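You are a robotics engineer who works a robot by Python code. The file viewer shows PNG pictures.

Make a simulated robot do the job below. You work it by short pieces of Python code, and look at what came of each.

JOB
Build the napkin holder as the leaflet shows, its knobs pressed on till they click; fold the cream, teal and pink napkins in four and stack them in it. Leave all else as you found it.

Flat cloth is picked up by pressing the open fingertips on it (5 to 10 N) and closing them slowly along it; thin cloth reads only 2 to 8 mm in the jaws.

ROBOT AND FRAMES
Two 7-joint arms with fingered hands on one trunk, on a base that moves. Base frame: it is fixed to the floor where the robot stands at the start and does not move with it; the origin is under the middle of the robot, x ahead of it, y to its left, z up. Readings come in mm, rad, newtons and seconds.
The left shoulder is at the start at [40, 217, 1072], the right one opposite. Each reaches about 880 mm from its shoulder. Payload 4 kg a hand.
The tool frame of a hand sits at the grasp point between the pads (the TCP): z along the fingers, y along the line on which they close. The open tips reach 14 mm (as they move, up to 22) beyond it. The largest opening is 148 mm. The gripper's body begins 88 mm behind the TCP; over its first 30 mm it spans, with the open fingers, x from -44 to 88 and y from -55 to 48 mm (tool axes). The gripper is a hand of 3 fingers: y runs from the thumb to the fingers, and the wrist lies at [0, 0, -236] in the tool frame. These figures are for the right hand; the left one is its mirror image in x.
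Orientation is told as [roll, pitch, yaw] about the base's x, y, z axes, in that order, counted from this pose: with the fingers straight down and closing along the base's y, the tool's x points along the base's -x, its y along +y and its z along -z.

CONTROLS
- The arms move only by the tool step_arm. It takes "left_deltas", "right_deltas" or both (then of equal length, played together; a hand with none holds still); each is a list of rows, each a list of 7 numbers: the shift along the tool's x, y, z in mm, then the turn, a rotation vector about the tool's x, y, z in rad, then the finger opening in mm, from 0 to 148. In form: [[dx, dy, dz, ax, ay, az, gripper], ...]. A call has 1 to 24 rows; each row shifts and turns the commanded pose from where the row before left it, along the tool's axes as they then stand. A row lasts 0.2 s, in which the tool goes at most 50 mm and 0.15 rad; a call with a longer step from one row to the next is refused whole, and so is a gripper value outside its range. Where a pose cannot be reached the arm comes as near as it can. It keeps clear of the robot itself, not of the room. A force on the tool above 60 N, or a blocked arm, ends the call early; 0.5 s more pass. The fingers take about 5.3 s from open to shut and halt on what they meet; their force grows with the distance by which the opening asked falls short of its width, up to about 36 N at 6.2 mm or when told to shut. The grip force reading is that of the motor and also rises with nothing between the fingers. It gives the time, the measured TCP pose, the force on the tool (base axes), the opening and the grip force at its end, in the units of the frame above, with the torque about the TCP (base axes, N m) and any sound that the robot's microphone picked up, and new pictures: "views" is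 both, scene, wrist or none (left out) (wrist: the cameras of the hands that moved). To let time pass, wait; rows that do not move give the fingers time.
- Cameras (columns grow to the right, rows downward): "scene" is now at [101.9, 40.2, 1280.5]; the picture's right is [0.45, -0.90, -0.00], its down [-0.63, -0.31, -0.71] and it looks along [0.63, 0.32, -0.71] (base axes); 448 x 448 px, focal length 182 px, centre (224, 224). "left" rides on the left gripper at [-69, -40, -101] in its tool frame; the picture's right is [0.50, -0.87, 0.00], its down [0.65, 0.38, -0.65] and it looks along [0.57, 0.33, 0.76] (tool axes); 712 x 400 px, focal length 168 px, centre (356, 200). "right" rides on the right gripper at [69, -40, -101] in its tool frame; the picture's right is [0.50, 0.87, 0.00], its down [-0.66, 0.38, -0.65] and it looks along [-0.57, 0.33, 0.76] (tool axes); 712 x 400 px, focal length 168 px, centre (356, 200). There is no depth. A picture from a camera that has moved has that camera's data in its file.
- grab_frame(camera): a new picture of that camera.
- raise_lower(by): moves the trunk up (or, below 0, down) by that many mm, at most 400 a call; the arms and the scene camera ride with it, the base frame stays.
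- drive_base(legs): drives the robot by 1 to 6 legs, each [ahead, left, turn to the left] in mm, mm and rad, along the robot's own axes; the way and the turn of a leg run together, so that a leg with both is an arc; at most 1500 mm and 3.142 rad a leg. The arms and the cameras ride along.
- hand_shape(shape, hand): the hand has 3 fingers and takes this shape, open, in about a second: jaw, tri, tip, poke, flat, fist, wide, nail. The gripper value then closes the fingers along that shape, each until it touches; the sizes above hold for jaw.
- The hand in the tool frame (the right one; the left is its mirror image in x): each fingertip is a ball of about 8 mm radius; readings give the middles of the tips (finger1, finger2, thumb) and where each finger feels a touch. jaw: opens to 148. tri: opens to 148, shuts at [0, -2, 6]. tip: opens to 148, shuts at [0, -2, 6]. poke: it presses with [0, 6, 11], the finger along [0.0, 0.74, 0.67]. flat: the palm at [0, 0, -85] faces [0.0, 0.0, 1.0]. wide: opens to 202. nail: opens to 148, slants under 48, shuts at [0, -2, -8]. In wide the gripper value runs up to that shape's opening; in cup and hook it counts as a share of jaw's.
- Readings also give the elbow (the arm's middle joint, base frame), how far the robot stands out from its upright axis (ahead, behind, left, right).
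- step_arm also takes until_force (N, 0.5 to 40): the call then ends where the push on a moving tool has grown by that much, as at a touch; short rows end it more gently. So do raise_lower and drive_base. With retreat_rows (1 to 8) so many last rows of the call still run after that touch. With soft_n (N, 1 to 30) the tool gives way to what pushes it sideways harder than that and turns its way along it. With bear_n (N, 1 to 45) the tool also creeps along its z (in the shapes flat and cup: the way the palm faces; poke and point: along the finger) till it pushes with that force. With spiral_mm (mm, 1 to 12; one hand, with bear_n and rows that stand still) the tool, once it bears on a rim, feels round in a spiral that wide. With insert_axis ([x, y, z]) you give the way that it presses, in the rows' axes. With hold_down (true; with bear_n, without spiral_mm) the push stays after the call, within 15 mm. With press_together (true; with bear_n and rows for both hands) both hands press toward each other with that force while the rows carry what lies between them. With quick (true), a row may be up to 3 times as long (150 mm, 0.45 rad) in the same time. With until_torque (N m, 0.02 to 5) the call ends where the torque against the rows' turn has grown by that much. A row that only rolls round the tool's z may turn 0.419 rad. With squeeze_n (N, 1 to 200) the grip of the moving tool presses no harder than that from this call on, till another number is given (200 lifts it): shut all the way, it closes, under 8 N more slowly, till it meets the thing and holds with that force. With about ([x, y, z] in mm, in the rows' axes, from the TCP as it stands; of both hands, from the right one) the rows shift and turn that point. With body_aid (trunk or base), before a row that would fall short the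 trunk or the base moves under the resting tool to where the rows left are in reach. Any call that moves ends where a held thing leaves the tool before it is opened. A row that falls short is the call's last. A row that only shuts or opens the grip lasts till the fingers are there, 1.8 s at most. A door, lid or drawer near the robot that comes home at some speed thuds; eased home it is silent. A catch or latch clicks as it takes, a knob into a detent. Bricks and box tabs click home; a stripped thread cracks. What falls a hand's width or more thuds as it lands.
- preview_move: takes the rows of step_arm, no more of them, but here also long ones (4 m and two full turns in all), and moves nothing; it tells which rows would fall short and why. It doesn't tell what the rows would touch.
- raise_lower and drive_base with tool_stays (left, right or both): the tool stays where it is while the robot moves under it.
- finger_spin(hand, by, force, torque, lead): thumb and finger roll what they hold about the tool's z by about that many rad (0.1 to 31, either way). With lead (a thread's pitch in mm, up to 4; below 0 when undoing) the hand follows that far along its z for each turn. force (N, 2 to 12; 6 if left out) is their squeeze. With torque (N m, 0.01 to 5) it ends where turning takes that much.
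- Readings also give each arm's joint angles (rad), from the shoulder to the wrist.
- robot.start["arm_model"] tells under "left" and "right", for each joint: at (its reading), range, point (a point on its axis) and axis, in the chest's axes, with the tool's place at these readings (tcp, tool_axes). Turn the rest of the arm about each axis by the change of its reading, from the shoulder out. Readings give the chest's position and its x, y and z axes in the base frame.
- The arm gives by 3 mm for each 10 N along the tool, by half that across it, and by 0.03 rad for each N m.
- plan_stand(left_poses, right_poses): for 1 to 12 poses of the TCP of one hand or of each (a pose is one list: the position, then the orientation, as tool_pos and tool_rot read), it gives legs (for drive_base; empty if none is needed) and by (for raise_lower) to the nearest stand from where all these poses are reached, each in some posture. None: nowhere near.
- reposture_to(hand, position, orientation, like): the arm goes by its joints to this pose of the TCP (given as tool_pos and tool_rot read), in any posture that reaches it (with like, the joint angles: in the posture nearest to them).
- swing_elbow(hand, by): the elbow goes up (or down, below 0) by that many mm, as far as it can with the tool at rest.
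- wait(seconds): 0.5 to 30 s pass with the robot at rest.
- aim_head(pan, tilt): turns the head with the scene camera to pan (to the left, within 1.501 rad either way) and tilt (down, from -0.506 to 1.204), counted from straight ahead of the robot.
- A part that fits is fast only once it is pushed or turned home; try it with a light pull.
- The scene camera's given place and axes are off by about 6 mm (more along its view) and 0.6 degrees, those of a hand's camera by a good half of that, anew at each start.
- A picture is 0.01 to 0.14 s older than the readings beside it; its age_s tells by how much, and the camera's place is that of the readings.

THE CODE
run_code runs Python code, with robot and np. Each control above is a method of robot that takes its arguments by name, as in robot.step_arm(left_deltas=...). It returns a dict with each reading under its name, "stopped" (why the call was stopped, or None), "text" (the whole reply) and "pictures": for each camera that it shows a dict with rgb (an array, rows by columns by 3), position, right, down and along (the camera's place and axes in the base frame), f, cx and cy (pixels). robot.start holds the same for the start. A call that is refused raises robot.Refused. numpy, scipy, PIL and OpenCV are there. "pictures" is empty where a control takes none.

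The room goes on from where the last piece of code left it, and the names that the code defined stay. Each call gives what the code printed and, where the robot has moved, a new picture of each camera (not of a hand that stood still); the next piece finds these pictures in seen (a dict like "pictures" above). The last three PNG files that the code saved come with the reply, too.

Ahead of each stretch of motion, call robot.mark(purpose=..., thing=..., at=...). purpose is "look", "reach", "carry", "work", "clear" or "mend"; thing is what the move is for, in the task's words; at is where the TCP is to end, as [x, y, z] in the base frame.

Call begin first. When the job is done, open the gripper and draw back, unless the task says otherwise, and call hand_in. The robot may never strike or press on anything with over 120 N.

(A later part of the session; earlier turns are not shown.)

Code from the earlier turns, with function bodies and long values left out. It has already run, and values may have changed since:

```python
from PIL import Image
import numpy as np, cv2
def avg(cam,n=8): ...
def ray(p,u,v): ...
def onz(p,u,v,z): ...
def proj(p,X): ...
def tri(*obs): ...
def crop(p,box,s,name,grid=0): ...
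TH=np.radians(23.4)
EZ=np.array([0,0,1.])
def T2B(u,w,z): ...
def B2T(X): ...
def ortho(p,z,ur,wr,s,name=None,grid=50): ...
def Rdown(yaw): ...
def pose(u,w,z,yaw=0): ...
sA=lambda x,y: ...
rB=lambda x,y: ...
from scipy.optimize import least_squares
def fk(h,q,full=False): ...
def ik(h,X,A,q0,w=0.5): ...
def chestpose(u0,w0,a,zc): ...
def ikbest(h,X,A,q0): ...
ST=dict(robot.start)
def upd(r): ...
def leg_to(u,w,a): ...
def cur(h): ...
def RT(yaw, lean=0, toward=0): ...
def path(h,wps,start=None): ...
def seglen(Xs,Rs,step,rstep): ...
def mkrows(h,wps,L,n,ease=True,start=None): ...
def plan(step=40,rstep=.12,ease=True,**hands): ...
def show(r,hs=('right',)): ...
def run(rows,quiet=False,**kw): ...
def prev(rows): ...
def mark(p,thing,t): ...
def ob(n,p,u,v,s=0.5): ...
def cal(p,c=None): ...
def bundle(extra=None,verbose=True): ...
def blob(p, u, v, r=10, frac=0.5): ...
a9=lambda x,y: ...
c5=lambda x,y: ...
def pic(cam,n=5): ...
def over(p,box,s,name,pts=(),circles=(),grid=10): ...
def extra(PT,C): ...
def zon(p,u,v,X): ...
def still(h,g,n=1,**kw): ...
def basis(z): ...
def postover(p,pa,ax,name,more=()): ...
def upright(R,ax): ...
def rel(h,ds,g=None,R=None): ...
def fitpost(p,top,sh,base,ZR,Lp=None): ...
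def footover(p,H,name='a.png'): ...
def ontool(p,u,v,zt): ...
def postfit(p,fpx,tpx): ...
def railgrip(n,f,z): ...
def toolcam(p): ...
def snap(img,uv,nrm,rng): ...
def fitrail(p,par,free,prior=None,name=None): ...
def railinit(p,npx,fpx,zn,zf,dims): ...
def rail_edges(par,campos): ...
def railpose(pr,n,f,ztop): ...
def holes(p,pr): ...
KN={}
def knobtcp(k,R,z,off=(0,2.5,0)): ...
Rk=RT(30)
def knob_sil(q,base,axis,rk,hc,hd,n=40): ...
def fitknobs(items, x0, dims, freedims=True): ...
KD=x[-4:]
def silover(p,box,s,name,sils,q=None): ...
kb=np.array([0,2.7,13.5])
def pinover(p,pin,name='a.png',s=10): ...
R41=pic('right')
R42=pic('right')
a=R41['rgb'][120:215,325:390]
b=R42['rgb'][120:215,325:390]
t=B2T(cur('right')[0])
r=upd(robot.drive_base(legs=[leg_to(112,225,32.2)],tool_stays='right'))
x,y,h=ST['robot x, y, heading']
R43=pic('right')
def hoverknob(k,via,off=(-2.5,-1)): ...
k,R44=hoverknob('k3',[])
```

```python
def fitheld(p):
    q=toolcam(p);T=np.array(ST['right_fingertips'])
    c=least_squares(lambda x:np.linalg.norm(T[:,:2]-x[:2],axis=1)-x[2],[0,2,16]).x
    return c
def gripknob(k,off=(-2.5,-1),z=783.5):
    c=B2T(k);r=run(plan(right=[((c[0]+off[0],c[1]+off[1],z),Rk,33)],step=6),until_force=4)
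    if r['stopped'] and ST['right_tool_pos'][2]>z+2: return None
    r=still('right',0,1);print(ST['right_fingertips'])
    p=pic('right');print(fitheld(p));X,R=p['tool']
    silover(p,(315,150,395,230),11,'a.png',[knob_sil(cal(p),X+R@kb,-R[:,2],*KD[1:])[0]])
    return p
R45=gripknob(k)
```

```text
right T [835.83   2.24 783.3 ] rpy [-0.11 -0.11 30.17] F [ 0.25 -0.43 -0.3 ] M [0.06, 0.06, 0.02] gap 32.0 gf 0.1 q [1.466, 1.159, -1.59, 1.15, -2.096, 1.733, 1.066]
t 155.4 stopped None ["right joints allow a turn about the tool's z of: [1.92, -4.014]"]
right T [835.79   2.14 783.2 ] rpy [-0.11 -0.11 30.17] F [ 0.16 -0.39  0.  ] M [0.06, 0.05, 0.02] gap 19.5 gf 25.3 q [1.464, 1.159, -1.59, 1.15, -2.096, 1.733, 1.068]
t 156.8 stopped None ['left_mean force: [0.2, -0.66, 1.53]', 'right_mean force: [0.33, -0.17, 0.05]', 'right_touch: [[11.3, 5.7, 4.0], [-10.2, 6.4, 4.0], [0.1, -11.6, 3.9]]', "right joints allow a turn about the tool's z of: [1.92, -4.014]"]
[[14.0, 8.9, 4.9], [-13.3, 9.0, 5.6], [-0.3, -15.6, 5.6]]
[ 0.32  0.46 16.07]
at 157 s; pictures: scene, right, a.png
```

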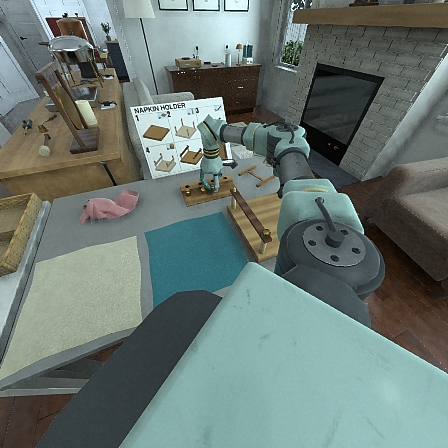

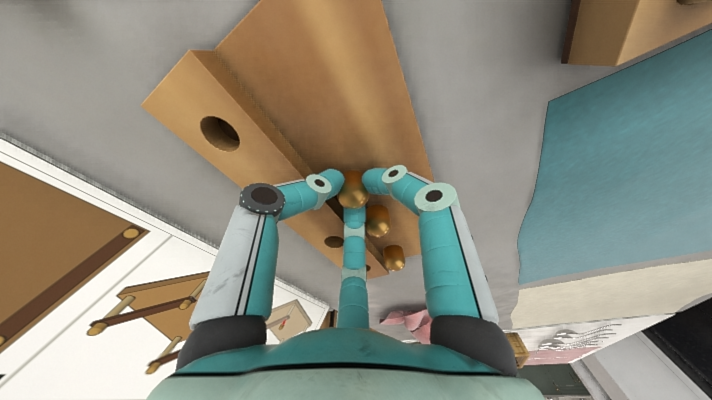

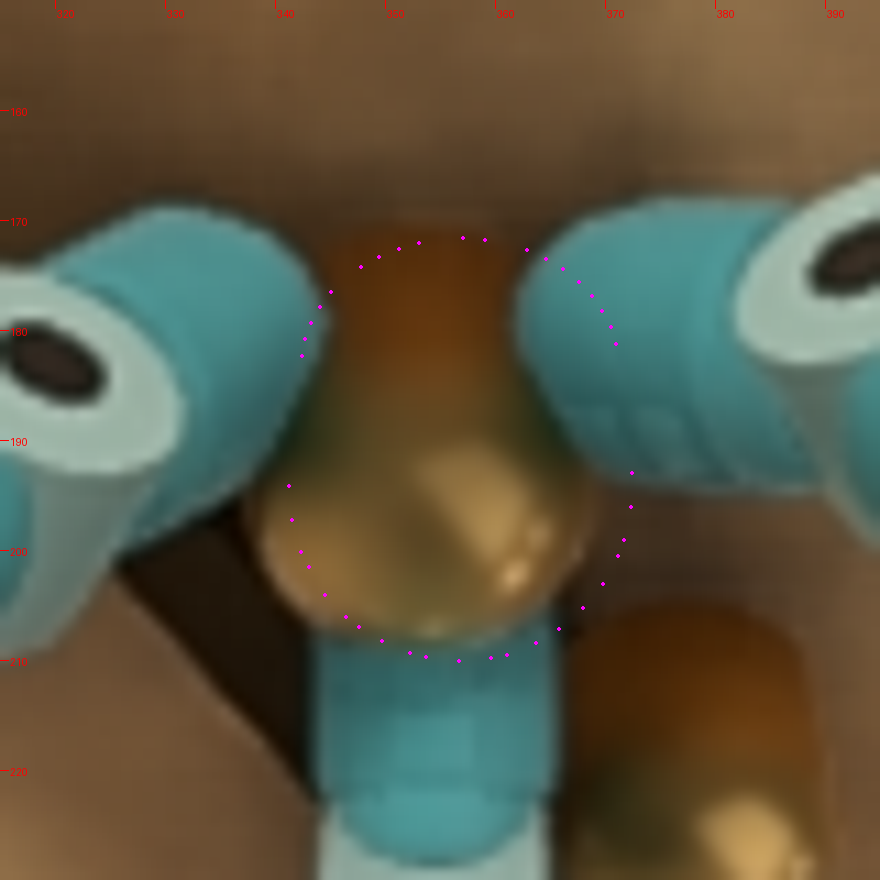

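```python
def heldfit(p,kb0):
    q=toolcam(p);x=np.array(kb0,float)
    for rng in (4,2,1.5):
        uv,N,d=knob_sil(q,x,-EZ,*KD[1:],n=72);ok=((uv[:,1]>195)|((N[:,1]<-0.93)))
        m,w=snap(p['rgb'],uv,N,rng);mm=(m*N).sum(1)
        x=least_squares(lambda y:np.r_[(knob_sil(q,y,-EZ,*KD[1:],n=72)[2]-mm)*w*ok/.4,(y[:2]-kb0[:2])/.5,(y[2]-14)/1.],x,loss='soft_l1').x
    return x
def carryknob(pin,via):
    global kb
    c=fitheld(None or R45);kb=np.array([c[0],c[1],14.])
    t=B2T(cur('right')[0]);tg=B2T(T2B(pin[0],pin[1],880.5+22)-Rk@kb)
    mark('carry','knob',(tg[0],tg[1],882))
    r=run(plan(right=[((t[0]-2,t[1],825),Rk)]+via+[(tuple(tg),Rk)],step=36))
    p=pic('right');c=fitheld(p);kb=heldfit(p,np.array([c[0],c[1],14.]));print(c,kb)
    pinover(p,pin,s=12);return p
pinFL=np.array([681.5,-24.5])
R46=carryknob(pinFL,[((800,-4,895),Rk),((725,-20,924),Rk)])
```

```text
right T [681.54 -25.47 916.7 ] rpy [-0.17 -0.17 30.17] F [ 0.29 -0.34 -1.1 ] M [0.04, 0.08, 0.0] gap 19.8 gf 24.8 q [1.848, 1.538, -1.592, 1.892, -2.307, 2.272, 1.15]
t 158.8 stopped None ['right_touch: [[11.4, 6.5, 3.8], [-10.0, 5.8, 4.1], [-0.1, -10.9, 4.5]]', "right joints allow a turn about the tool's z of: [1.745, -4.189]"]
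[ 0.32  0.27 16.17] [ 0.24 -0.67 11.53]
at 159 s; pictures: scene, right, a.png
```

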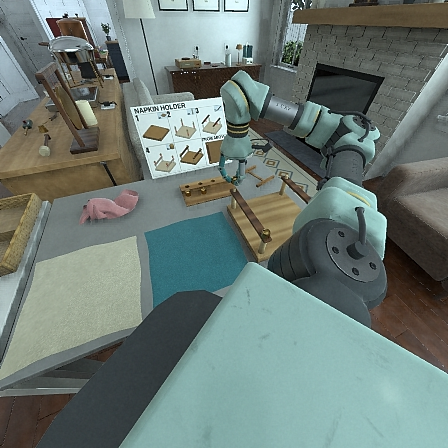

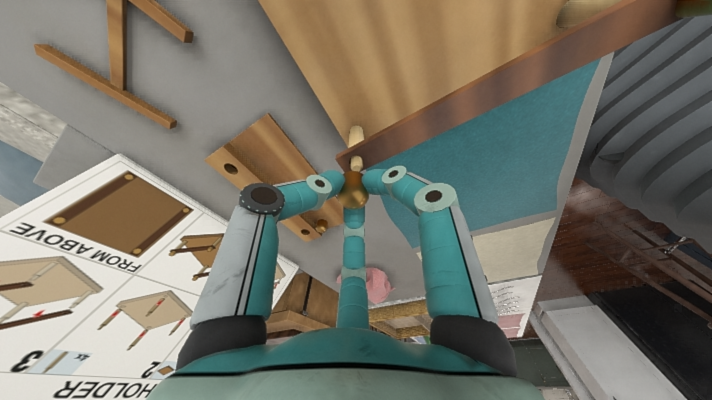

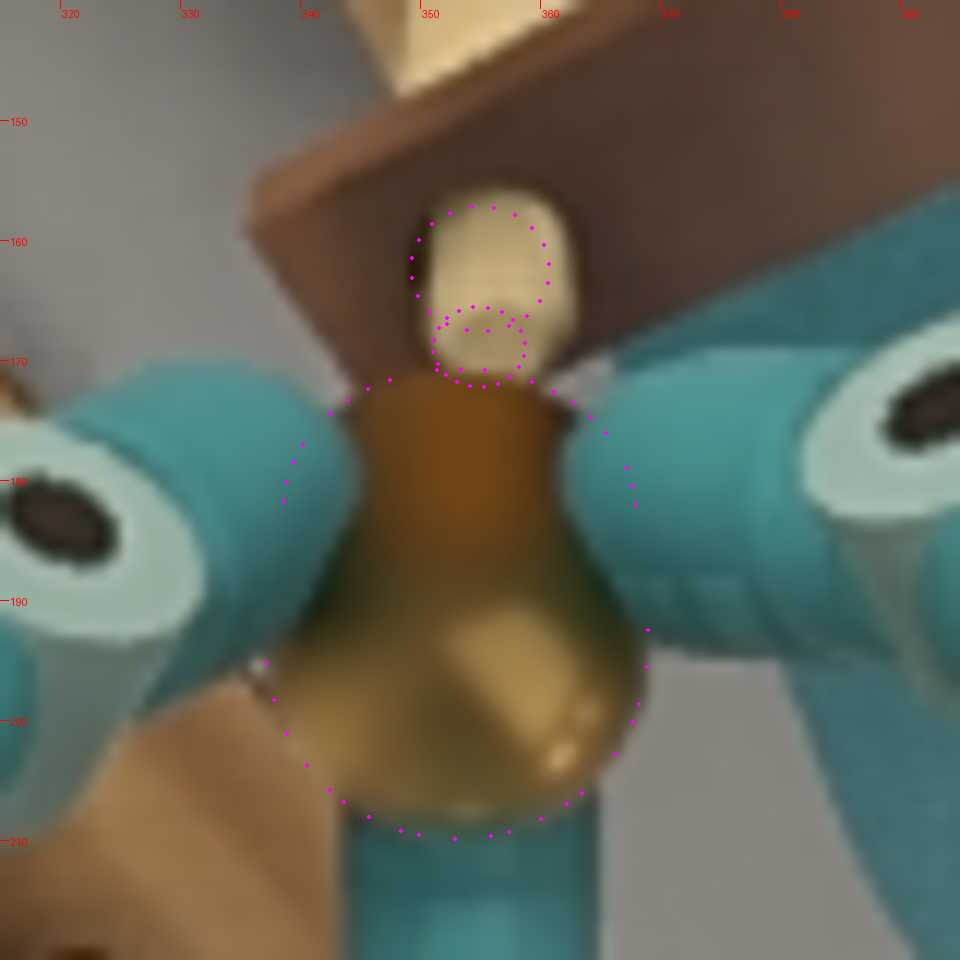

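```python
def pressknob(p,px):
    pin=B2T(onz(cal(p),*px,880.5));print('pin',pin)
    tg=B2T(T2B(pin[0],pin[1],883.5)-Rk@kb)
    mark('work','knob',(tg[0],tg[1],881))
    r=run(plan(right=[((tg[0],tg[1],903),Rk),(tuple(tg),Rk)],step=8),quiet=True)
    X,R=cur('right');d=pin-B2T(X+R@kb)
    r=run(rel('right',[(d[0],d[1],-1.5)]+[(0,0,-2.5)]*9),until_force=6)
    X,R=cur('right');z=B2T(X+R@kb);print('knob base',z)
    if z[2]<873.5 and 'heard' not in r['text']:
        r=run(rel('right',[(0,0,-1.5)]*12),until_force=32)
        X,R=cur('right');print('knob base',B2T(X+R@kb))
    p=pic('right');pinover(p,pin,s=11);return p,r
kb=np.array([0.3,-0.4,13.])
R47,r=pressknob(R46,(356.6,168.7))
```

```text
pin [680.01 -23.98 880.5 ]
right T [680.06 -23.85 884.  ] rpy [ 0.29  0.17 30.23] F [ 0.09 -0.04  0.6 ] M [-0.01, 0.02, -0.01] gap 19.8 gf 34.3 q [1.77, 1.552, -1.618, 1.909, -2.241, 2.121, 1.243]
t 162.0 stopped stopped in row 8 (right hand): the force on the tool changed by as much as was asked; the commanded pose now lies on the row's line, as far along as the tool got ['right_touch: [[10.5, 5.6, 3.8], [-10.2, 4.6, 4.0], [0.1, -12.0, 3.9]]', "right joints allow a turn about the tool's z of: [1.745, -4.189]", "stopped in row 8 (right hand): the force on the tool changed by as much as was asked; the commanded pose now lies on the row's line, as far along as the tool got"]
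knob base [679.94 -24.31 871.  ]
right T [681.16 -22.58 882.2 ] rpy [ 0.11 -0.29 30.  ] F [ 0.24 -0.21  3.9 ] M [-0.18, 0.07, 0.02] gap 20.8 gf 36.4 q [1.752, 1.552, -1.606, 1.915, -2.238, 2.101, 1.26]
t 165.2 stopped stopped in row 12 (right hand): the force on the tool changed by as much as was asked; the commanded pose now lies on the row's line, as far along as the tool got ['right_touch: [[9.6, 6.4, 4.3], [-8.8, 5.2, 3.8], [0.1, -11.3, 4.3]]', "right joints allow a turn about the tool's z of: [1.745, -4.189]", 'heard: snap', "stopped in row 12 (right hand): the force on the tool changed by as much as was asked; the commanded pose now lies on the row's line, as far along as the tool got"]
knob base [681.14 -23.02 869.2 ]
at 165 s; pictures: scene, right, a.png
```

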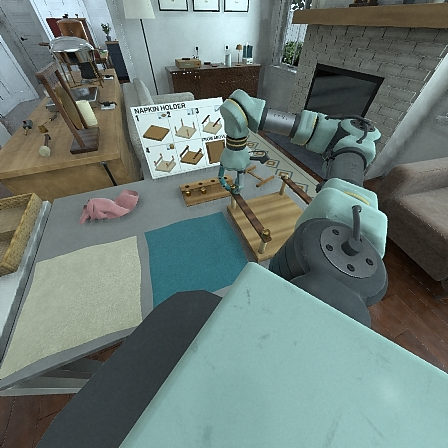

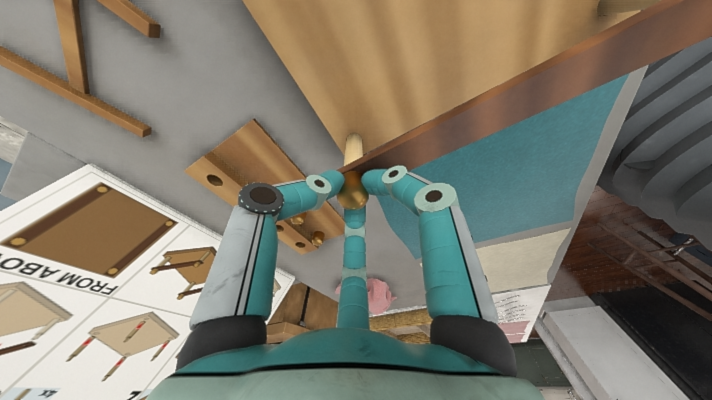

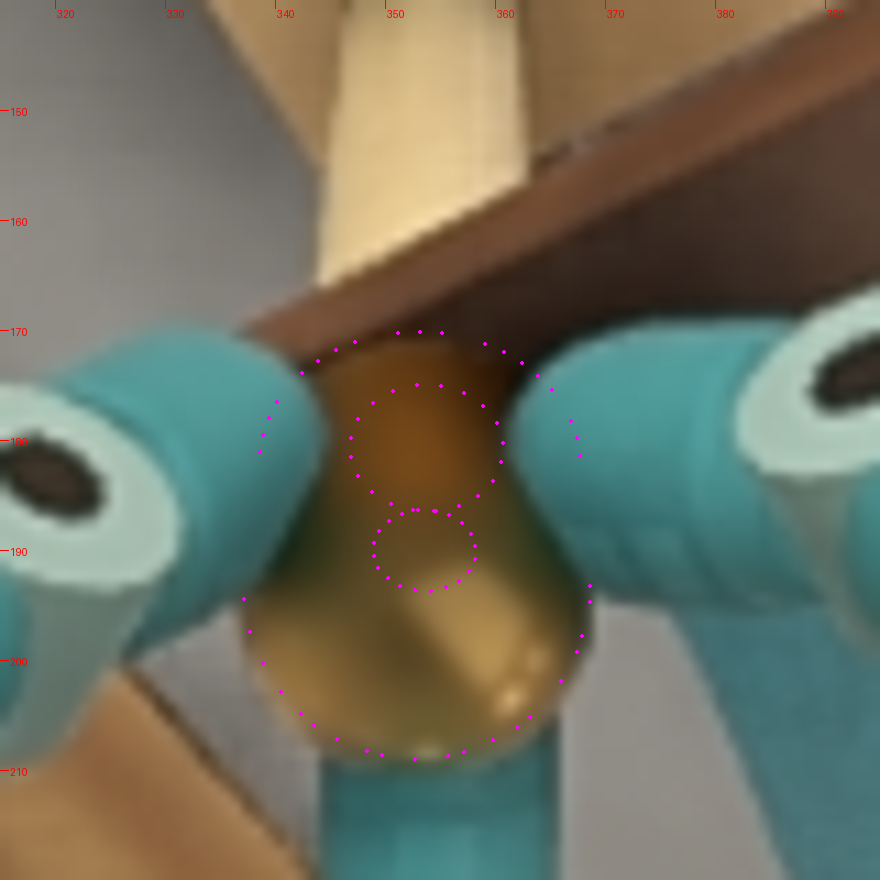

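```python
def letgo():
    t=B2T(cur('right')[0]);mark('clear','knob',(t[0],t[1],915));still('right',34,1,quiet=True);return B2T(cur('right')[0])
t=letgo()
k,R48=hoverknob('k2',[((t[0],t[1],910),Rk,34),((t[0]+30,t[1]+12,925),Rk,33),((800,30,895),Rk,33)])
if np.linalg.norm(k-KN['k2'])<2.5: R45=gripknob(k)
```

```text
right T [831.88  42.95 807.9 ] rpy [-0.11  0.29 30.  ] F [ 0.02 -0.45 -0.7 ] M [0.08, 0.04, 0.01] gap 33.3 gf 0.1 q [1.464, 1.108, -1.492, 1.199, -2.204, 1.866, 1.107]
t 169.7 stopped None ["right joints allow a turn about the tool's z of: [2.094, -4.189]"]
knob at [836.6   45.35   0.  ] was [836.31  45.08 767.5 ]
right T [834.26  44.43 783.6 ] rpy [-0.11  0.17 30.  ] F [ 0.71  0.13 -0.1 ] M [-0.05, 0.1, 0.02] gap 33.3 gf 0.1 q [1.407, 1.093, -1.478, 1.173, -2.185, 1.803, 1.126]
t 171.2 stopped None ["right joints allow a turn about the tool's z of: [1.92, -4.189]"]
right T [834.44  44.35 783.5 ] rpy [-0.11  0.17 30.  ] F [ 1.05  0.42 -0.4 ] M [-0.12, 0.13, 0.01] gap 18.9 gf 35.8 q [1.405, 1.093, -1.478, 1.171, -2.185, 1.801, 1.126]
t 172.6 stopped None ['left_mean force: [0.88, -0.6, 1.2]', 'right_mean force: [0.79, 0.57, 0.01]', 'right_touch: [[10.0, 7.7, 4.7], [-10.8, 7.5, 3.7], [1.1, -9.7, 3.7]]', "right joints allow a turn about the tool's z of: [1.92, -4.189]"]
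[[13.8, 8.3, 5.0], [-14.6, 8.2, 5.2], [-0.4, -13.8, 4.4]]
[-0.38  1.8  15.6 ]
at 173 s; pictures: scene, right, a.png
```

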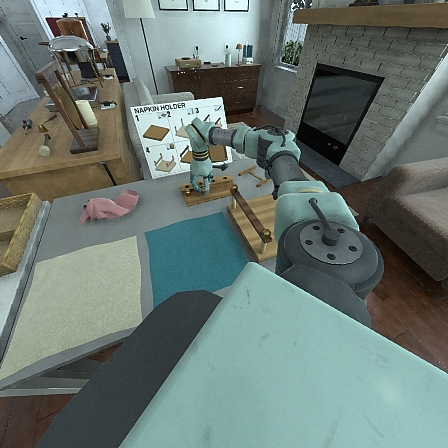

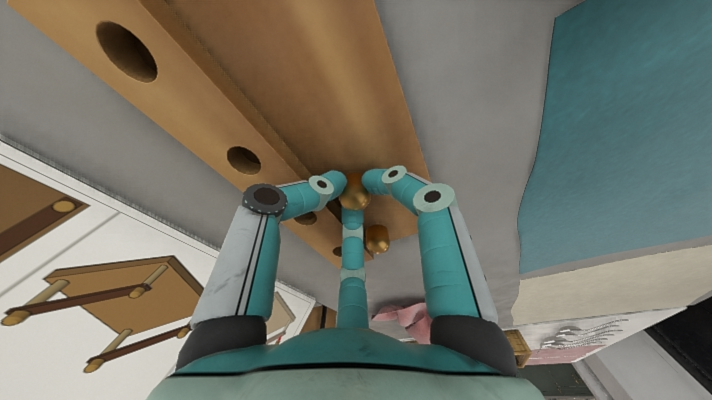

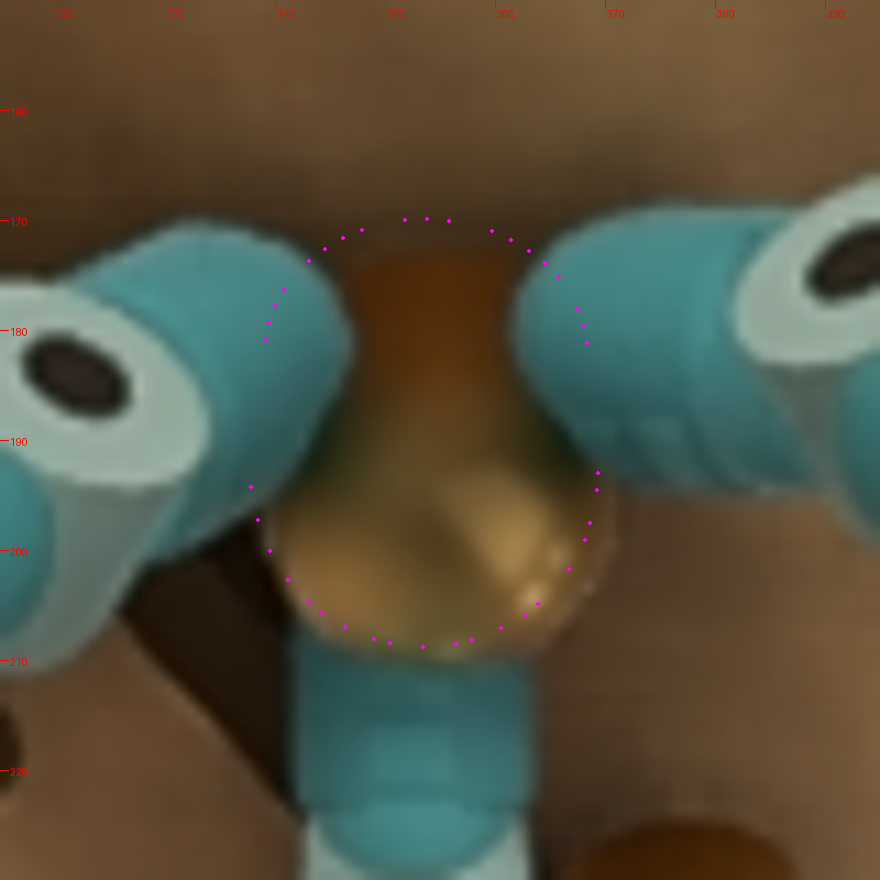

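```python
pinNR=np.array([455.2,-240.9])
R49=carryknob(pinNR,[((800,15,900),Rk),((700,-85,936),Rk),((500,-215,928),Rk)])
```

```text
right T [ 455.12 -241.51  915.8 ] rpy [ 0.17 -0.23 30.11] F [ 0.61  0.39 -1.  ] M [-0.08, 0.07, 0.01] gap 18.9 gf 36.6 q [1.607, 2.41, -1.288, 2.149, -2.279, 2.33, 0.503]
t 176.4 stopped None ['right_touch: [[9.2, 7.4, 4.4], [-10.2, 7.8, 4.4], [0.3, -8.9, 4.3]]', "right joints allow a turn about the tool's z of: [2.793, -3.665]"]
[-0.26  1.41 15.61] [-0.39  1.67 12.01]
at 176 s; pictures: scene, right, a.png
```

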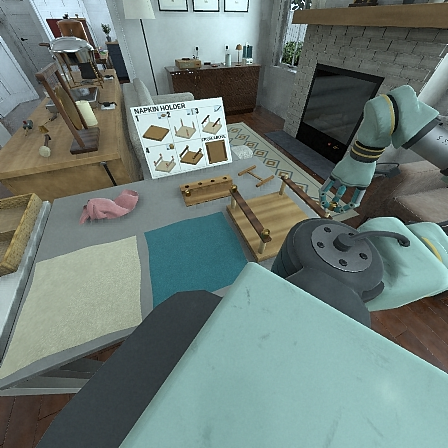

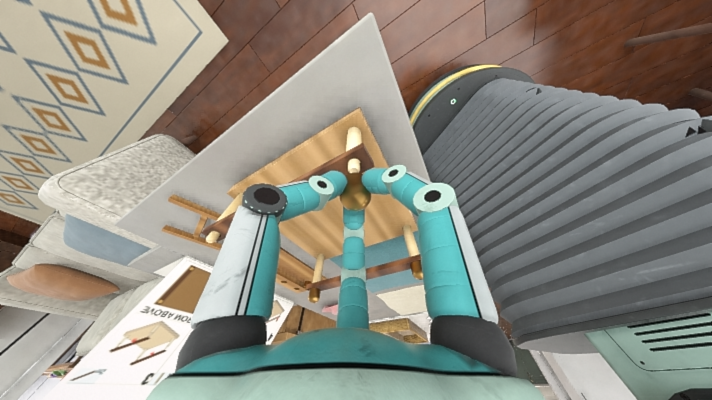

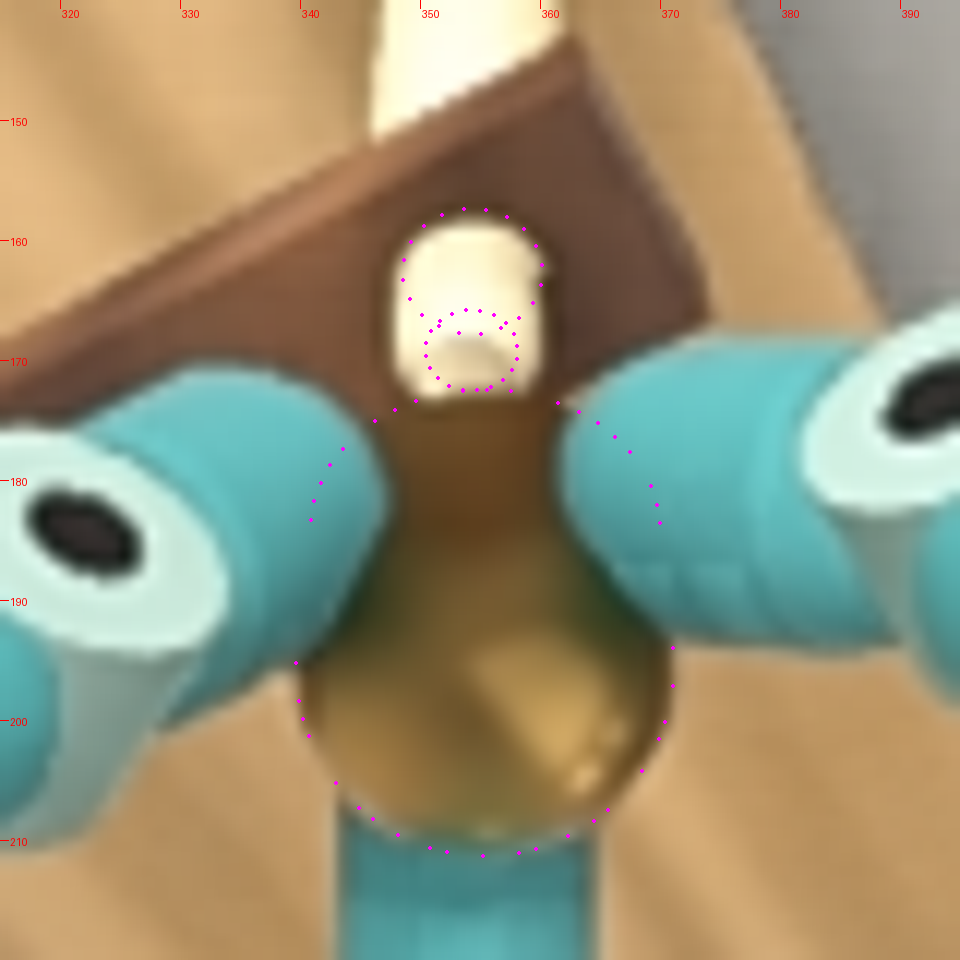

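```python
kb=np.array([-0.5,1.7,12.7])
R50,r=pressknob(R49,(354.0,171.0))
```

```text
pin [ 456.37 -239.44  880.5 ]
right T [ 457.06 -241.05  883.9 ] rpy [-0.11  0.4  30.11] F [ 0.04 -0.67  1.2 ] M [0.04, 0.03, 0.02] gap 19.2 gf 35.9 q [1.66, 2.416, -1.403, 2.171, -2.314, 2.258, 0.555]
t 179.5 stopped stopped in row 8 (right hand): the force on the tool changed by as much as was asked; the commanded pose now lies on the row's line, as far along as the tool got ['right_touch: [[11.2, 7.5, 4.0], [-10.2, 8.0, 3.4], [1.1, -8.6, 3.7]]', "right joints allow a turn about the tool's z of: [2.793, -3.84]", "stopped in row 8 (right hand): the force on the tool changed by as much as was asked; the commanded pose now lies on the row's line, as far along as the tool got"]
knob base [ 456.58 -239.39  871.19]
right T [ 457.24 -241.12  881.8 ] rpy [-0.    0.52 30.  ] F [-0.53 -0.21  4.8 ] M [-0.07, 0.05, 0.01] gap 21.1 gf 35.7 q [1.655, 2.416, -1.412, 2.169, -2.307, 2.243, 0.564]
t 182.6 stopped stopped in row 12 (right hand): the force on the tool changed by as much as was asked; the commanded pose now lies on the row's line, as far along as the tool got ['right_touch: [[10.2, 5.6, 3.6], [-9.4, 5.8, 3.9], [0.9, -9.8, 3.2]]', "right joints allow a turn about the tool's z of: [2.793, -3.84]", 'heard: snap', "stopped in row 12 (right hand): the force on the tool changed by as much as was asked; the commanded pose now lies on the row's line, as far along as the tool got"]
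knob base [ 456.73 -239.46  869.1 ]
at 183 s; pictures: scene, right, a.png
```

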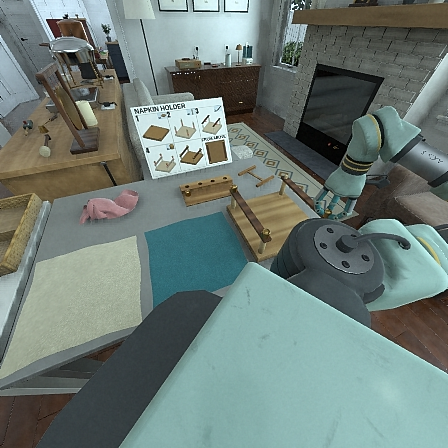

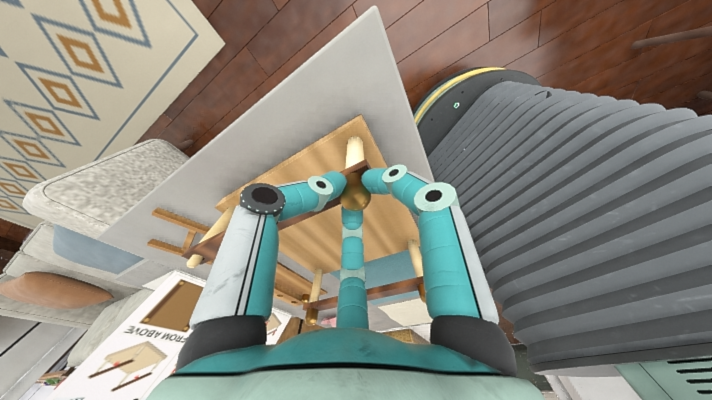

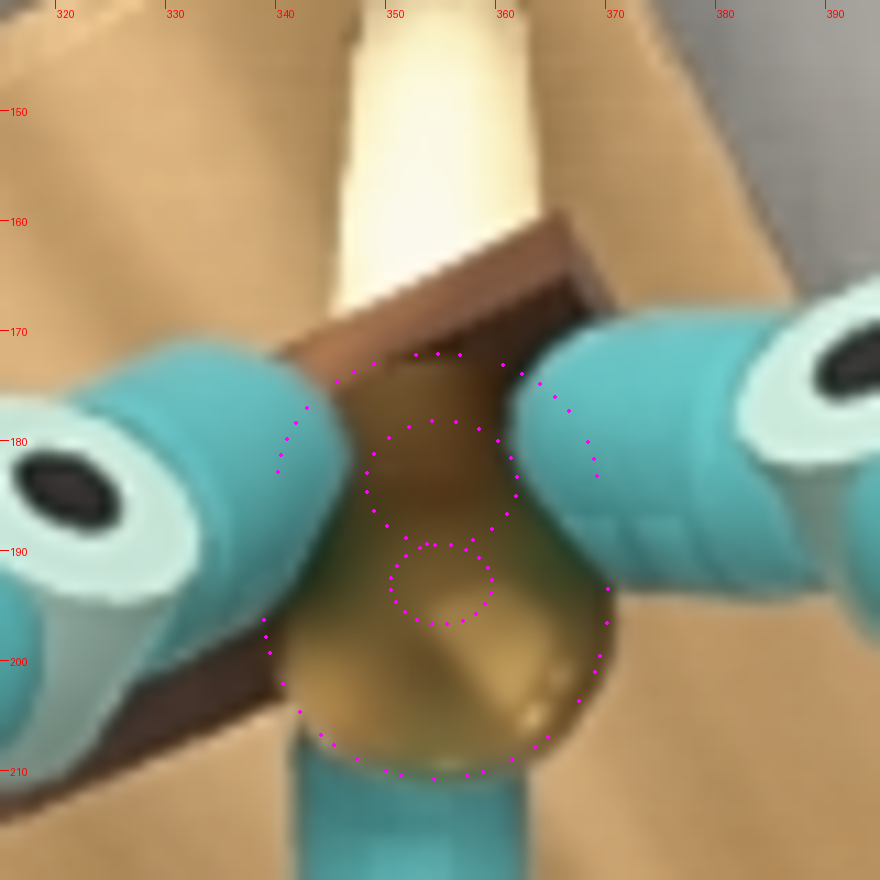

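```python
t=letgo()
k,R51=hoverknob('k1',[((t[0],t[1],910),Rk,34),((t[0]+30,t[1]+22,932),Rk,34),((690,-20,938),Rk,34),((805,88,895),Rk,34)],off=(-7,-0.5))
```

```text
right T [840.68 111.39 811.2 ] rpy [-0.11 -0.17 30.  ] F [ 0.6  -0.37  0.4 ] M [0.02, 0.12, 0.01] gap 33.0 gf 0.0 q [1.353, 0.953, -1.239, 1.141, -2.428, 2.025, 1.098]
t 189.2 stopped None ["right joints allow a turn about the tool's z of: [2.094, -4.189]"]
knob at [847.22 112.37   0.  ] was [846.75 112.3  767.5 ]
at 189 s; pictures: scene, right, a.png
```

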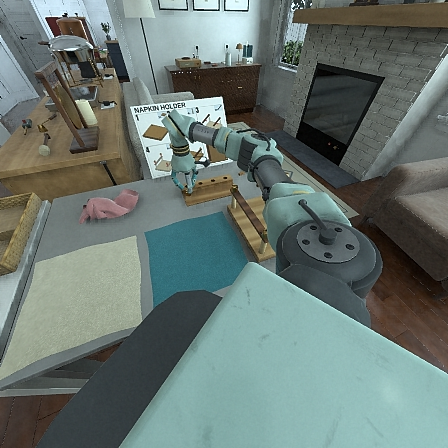

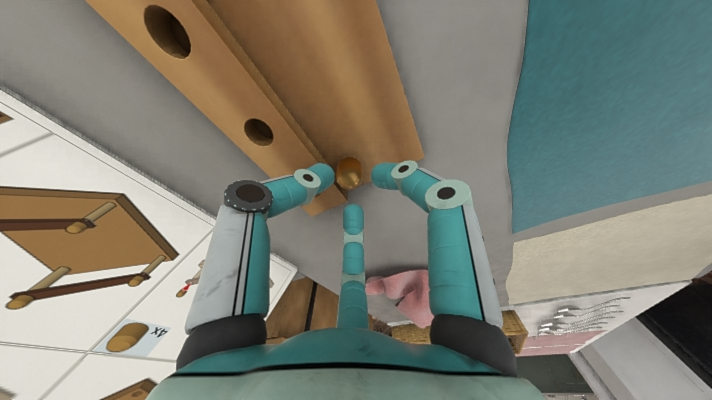

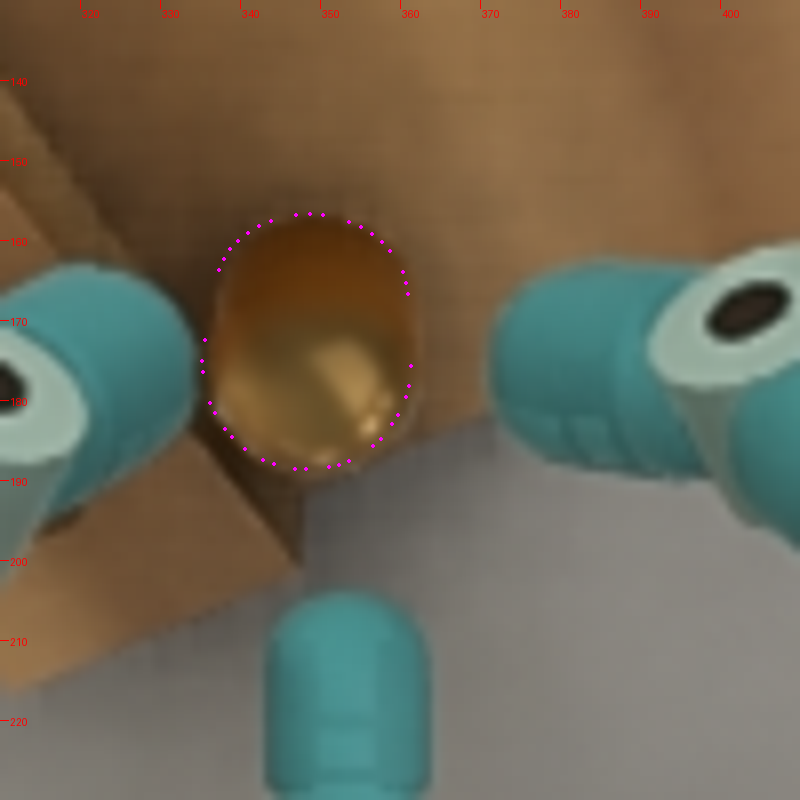

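```python
R45=gripknob(k,off=(-7.3,-0.3))
```

```text
right T [839.16 112.15 783.4 ] rpy [ 0.17  0.23 30.11] F [ 0.02 -0.45  0.  ] M [0.08, 0.03, 0.02] gap 33.0 gf 0.2 q [1.292, 0.941, -1.22, 1.124, -2.41, 1.963, 1.119]
t 191.1 stopped None ["right joints allow a turn about the tool's z of: [2.094, -4.189]"]
right T [839.12 112.06 783.2 ] rpy [ 0.17  0.23 30.11] F [ 0.21 -0.53 -0.2 ] M [0.09, 0.1, 0.02] gap 21.8 gf 24.7 q [1.29, 0.941, -1.22, 1.126, -2.41, 1.963, 1.119]
t 193.1 stopped None ['left_mean force: [0.97, -0.6, 1.0]', 'right_mean force: [0.16, -0.47, -0.1]', 'right_touch: [[-2.1, 1.2, 3.1], [-13.3, 5.5, 4.8], [-1.9, -13.1, 3.7]]', "right joints allow a turn about the tool's z of: [2.094, -4.189]"]
[[2.9, 2.9, 1.8], [-14.9, 11.7, 4.7], [0.0, -17.9, 4.0]]
[-12.36  -5.57  17.46]
at 193 s; pictures: scene, right, a.png
```

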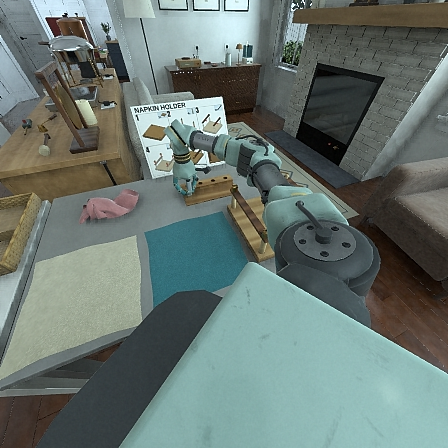

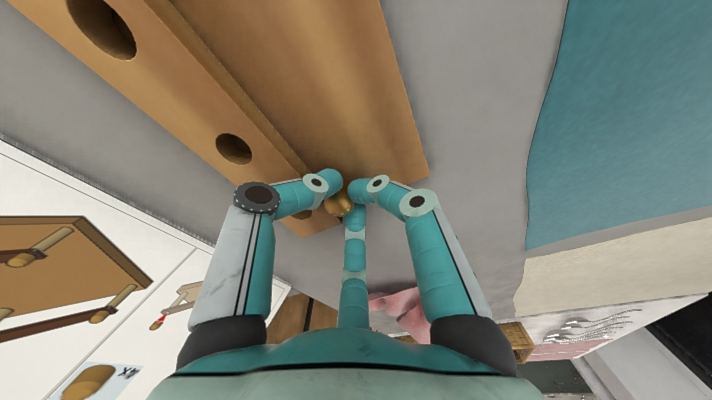

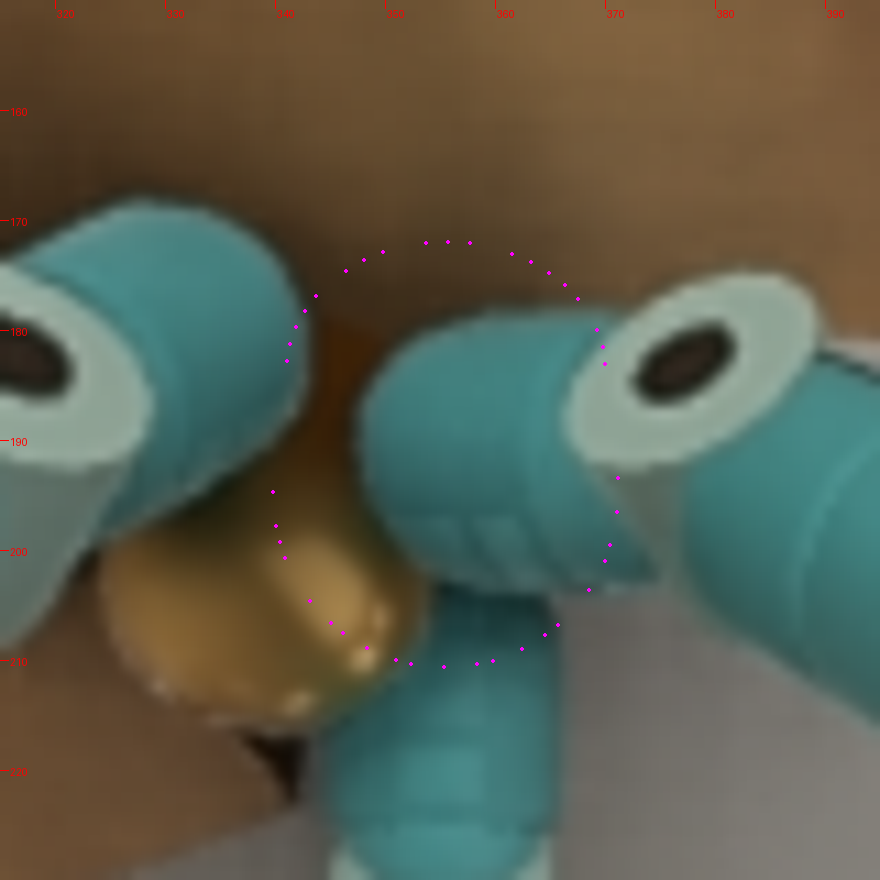

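```python
mark('mend','knob',(820,112,783.5))
r=run(rel('right',[(-2,0,0.3),(-5,0,0),(-7,0,0),(-7,0,0),(-5,0,0)],g=0),squeeze_n=8,views='wrist')
R52=pic('right');print(ST['right_fingertips'],fitheld(R52))
crop(R52,(300,150,400,240),9,'a.png',10)
```

```text
right T [830.49 111.76 783.5 ] rpy [ 0.17  0.11 30.11] F [ 0.75  0.22 -0.7 ] M [-0.06, 0.12, 0.0] gap 8.0 gf 0.0 q [1.278, 0.963, -1.213, 1.185, -2.41, 1.967, 1.152]
t 193.9 stopped stopped in row 3 (right hand): the held thing left the tool; the commanded pose is now the measured one ["right joints allow a turn about the tool's z of: [2.094, -4.189]", 'stopped in row 3 (right hand): the held thing left the tool; the commanded pose is now the measured one']
[[1.8, 1.0, 4.4], [-11.8, 7.9, 6.6], [-0.1, -13.7, 5.6]] [-9.78 -4.98 13.03]
at 194 s; pictures: scene, right, a.png
```

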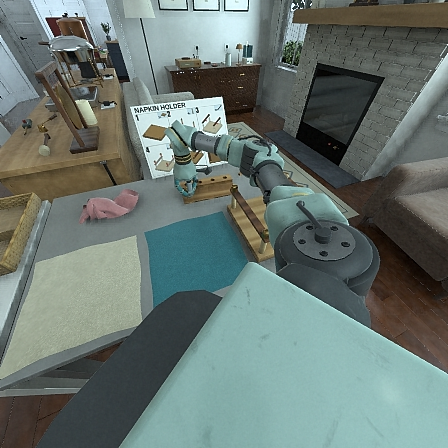

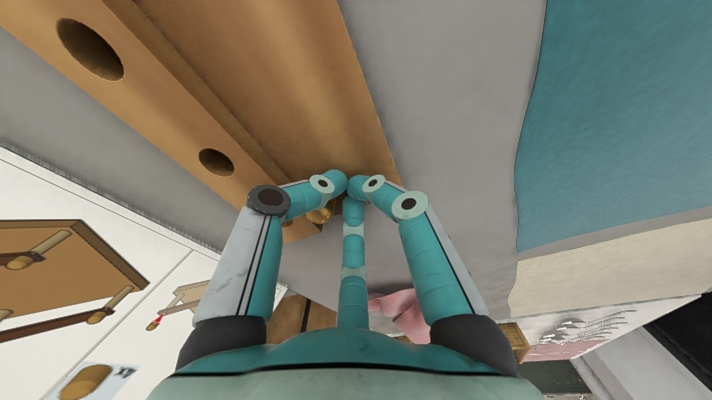

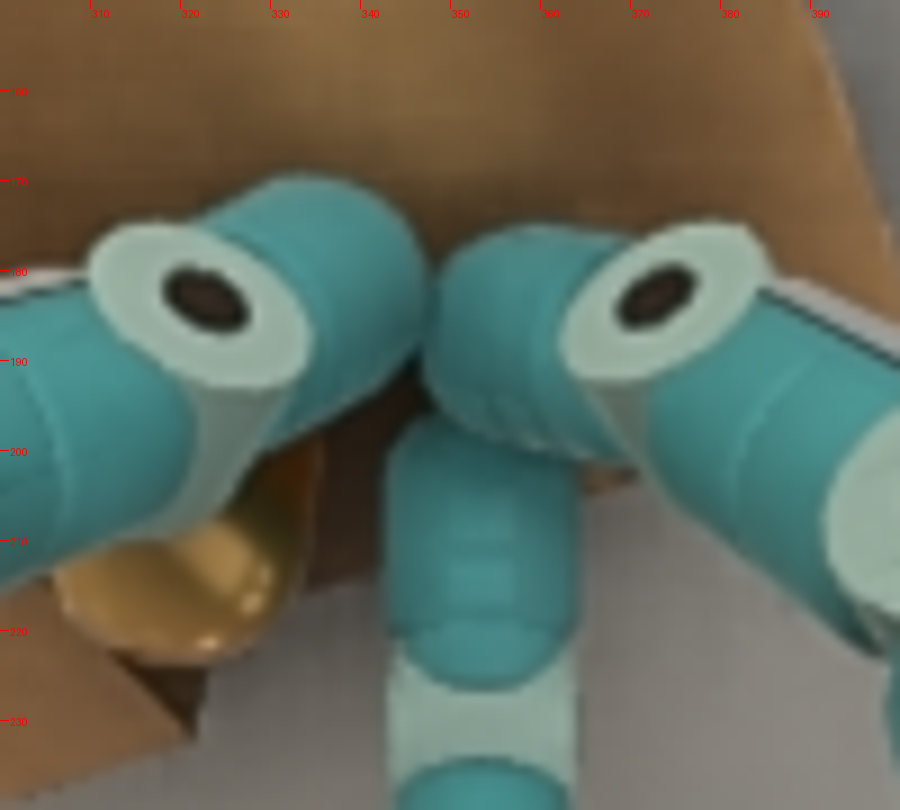

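```python
q=cal(R52)
for p,px in((R51,(347.8,201.2)),(R45,(342.2,223)),(R52,(321.7,232.3))): print('wall corner',B2T(onz(cal(p),*px,782.8)))
k=onz(q,319.7,210.3,767.5+13.2);print(B2T(k));k[2]=767.5
silover(R52,(290,170,370,250),11,'a.png',[knob_sil(q,k,EZ,*KD[1:])[0]])
```

```text
wall corner [863.05 136.8  782.8 ]
wall corner [865.39 136.21 782.8 ]
wall corner [880.53 137.47 782.8 ]
[865.72 115.11 780.7 ]
at 194 s; pictures: a.png
```

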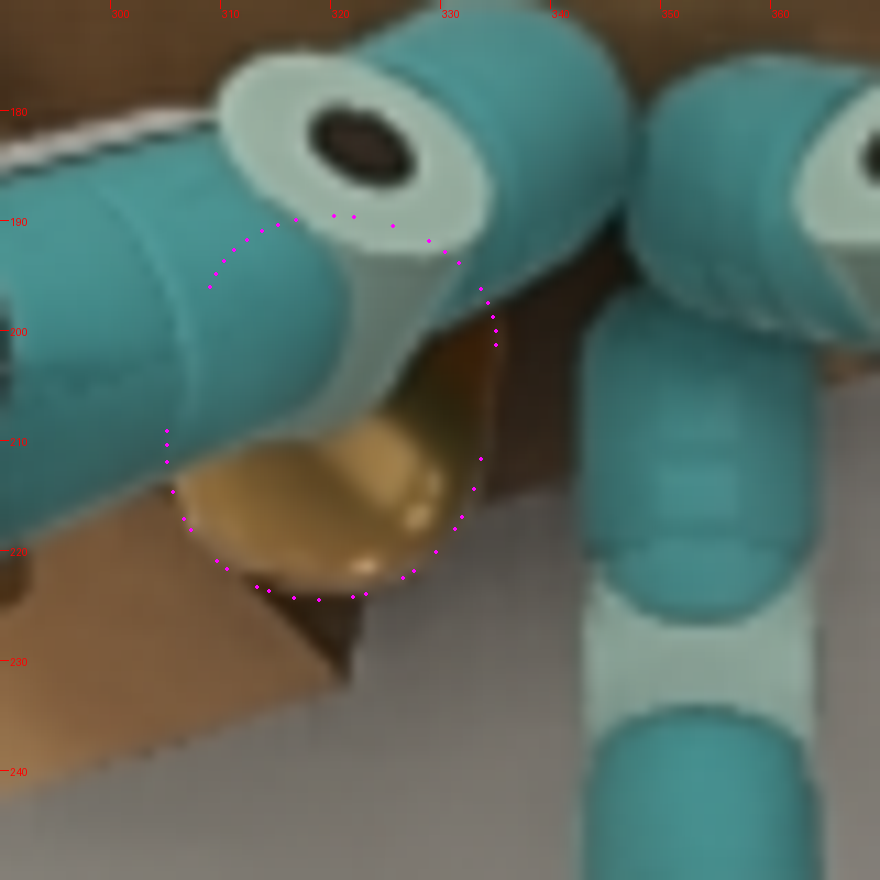

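```python
kc_=np.array([865.5,115.0,0]);Rm_=RT(25);dn=np.array([np.cos(np.radians(-5)),np.sin(np.radians(-5)),0])
tg=kc_-dn*10.2;tg[2]=785.5;print(tg)
mark('mend','knob',tg)
t=B2T(cur('right')[0])
r=still('right',35,1,squeeze_n=200,quiet=True)
r=run(plan(right=[((t[0]+8,tg[1],785.5),Rm_,35),(tuple(tg),Rm_,35)],step=6),until_force=3)
R53=pic('right');print(ST['right_fingertips'])
X,R=R53['tool'];print([B2T(X+R@np.array(a)) for a in ST['right_fingertips']])
silover(R53,(300,160,390,240),10,'a.png',[knob_sil(cal(R53),T2B(865.5,115,767.5),EZ,*KD[1:])[0]])
```

```text
[855.34 115.89 785.5 ]
right T [855.15 116.13 785.7 ] rpy [ 0.    0.11 25.19] F [-0.05  0.13 -0.4 ] M [-0.01, -0.01, -0.01] gap 33.3 gf 0.0 q [1.318, 0.89, -1.223, 1.014, -2.428, 1.963, 1.145]
t 196.4 stopped None ["right joints allow a turn about the tool's z of: [2.094, -4.189]"]
[[22.0, 13.7, 5.8], [-21.9, 12.7, 6.5], [-0.3, -26.0, 6.1]]
[array([829.4 , 119.16, 779.94]), array([869.55, 136.94, 779.16]), array([866.48,  92.72, 779.6 ])]
at 196 s; pictures: scene, right, a.png
```

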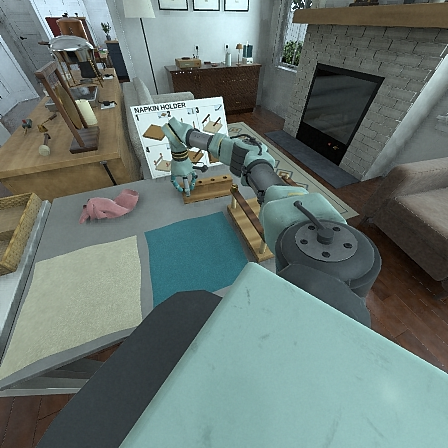

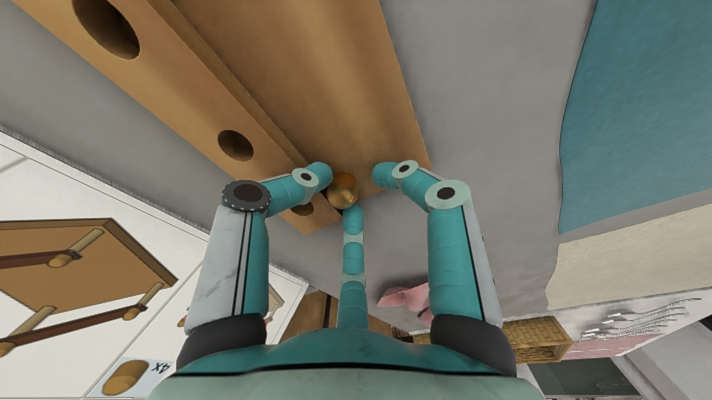

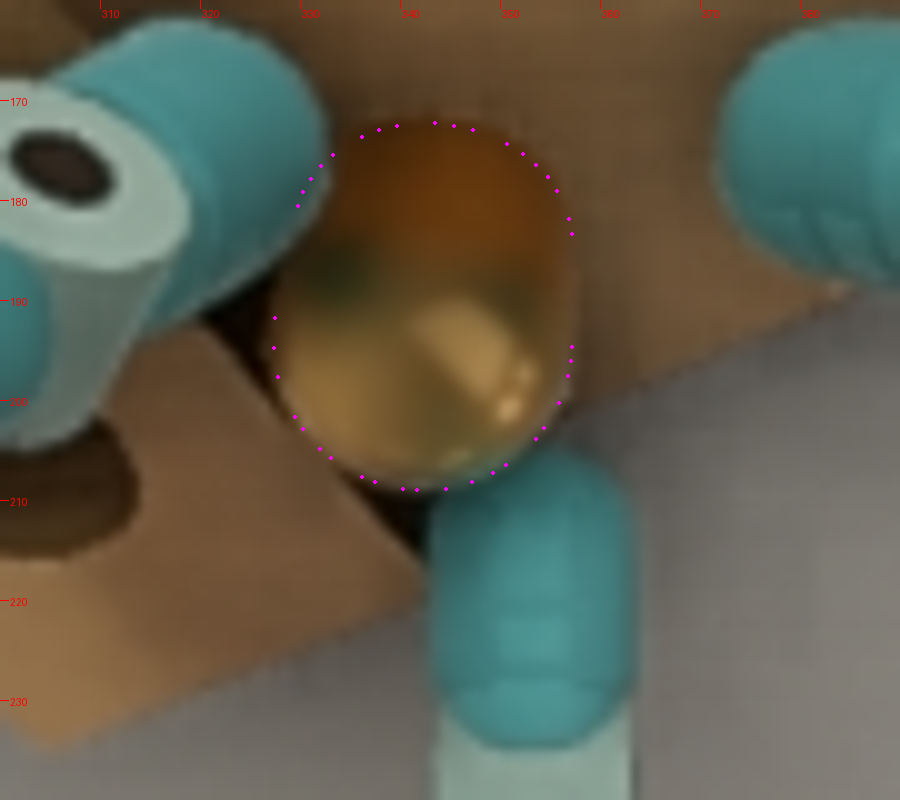

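```python
r=still('right',24,1);print(ST['right_fingertips'],ST.get('right_touch'))
r=run(rel('right',[(-2,0,0.5),(-5,0,0),(-7,0,0),(-7,0,0),(-5,0,0)],g=24),views='wrist')
R54=pic('right');print(ST['right_fingertips'])
X,R=R54['tool'];k=X+T2B(10,-1,0);k[2]=767.5
x=fitknobs([(R54,0)],[k[:2]],KD,False);k=np.r_[x[:2],767.5];print(B2T(k))
silover(R54,(300,160,390,240),10,'a.png',[knob_sil(cal(R54),k,EZ,*KD[1:])[0]])
```

```text
right T [854.98 115.99 785.4 ] rpy [-0.11  0.   25.19] F [-0.55  0.24 -0.6 ] M [0.01, -0.11, 0.0] gap 24.6 gf 4.6 q [1.316, 0.89, -1.223, 1.016, -2.428, 1.963, 1.145]
t 197.4 stopped None ['left_mean force: [0.96, -0.62, 1.05]', 'right_mean force: [-0.17, 0.03, -0.57]', 'right_touch: [[4.0, 3.3, 4.7], [-11.2, 6.7, 7.8], [-2.0, -13.1, 6.8]]', "right joints allow a turn about the tool's z of: [2.094, -4.189]"]
[[11.2, 6.3, 3.2], [-16.1, 10.5, 4.6], [0.2, -19.5, 4.8]] [[4.0, 3.3, 4.7], [-11.2, 6.7, 7.8], [-2.0, -13.1, 6.8]]
right T [828.79 115.88 786.1 ] rpy [-0.11  0.   25.19] F [ 0.87  0.5  -0.2 ] M [-0.12, 0.1, 0.0] gap 23.7 gf 1.6 q [1.278, 0.96, -1.206, 1.201, -2.424, 1.981, 1.248]
t 199.0 stopped None ['right_touch: [-, [-14.0, 5.8, 7.6], [-2.5, -14.4, 7.3]]', "right joints allow a turn about the tool's z of: [1.92, -4.363]"]
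[[11.5, 6.5, 3.8], [-18.3, 11.3, 6.3], [-0.2, -20.2, 5.5]]
[837.18 115.17 767.5 ]
at 199 s; pictures: scene, right, a.png
```

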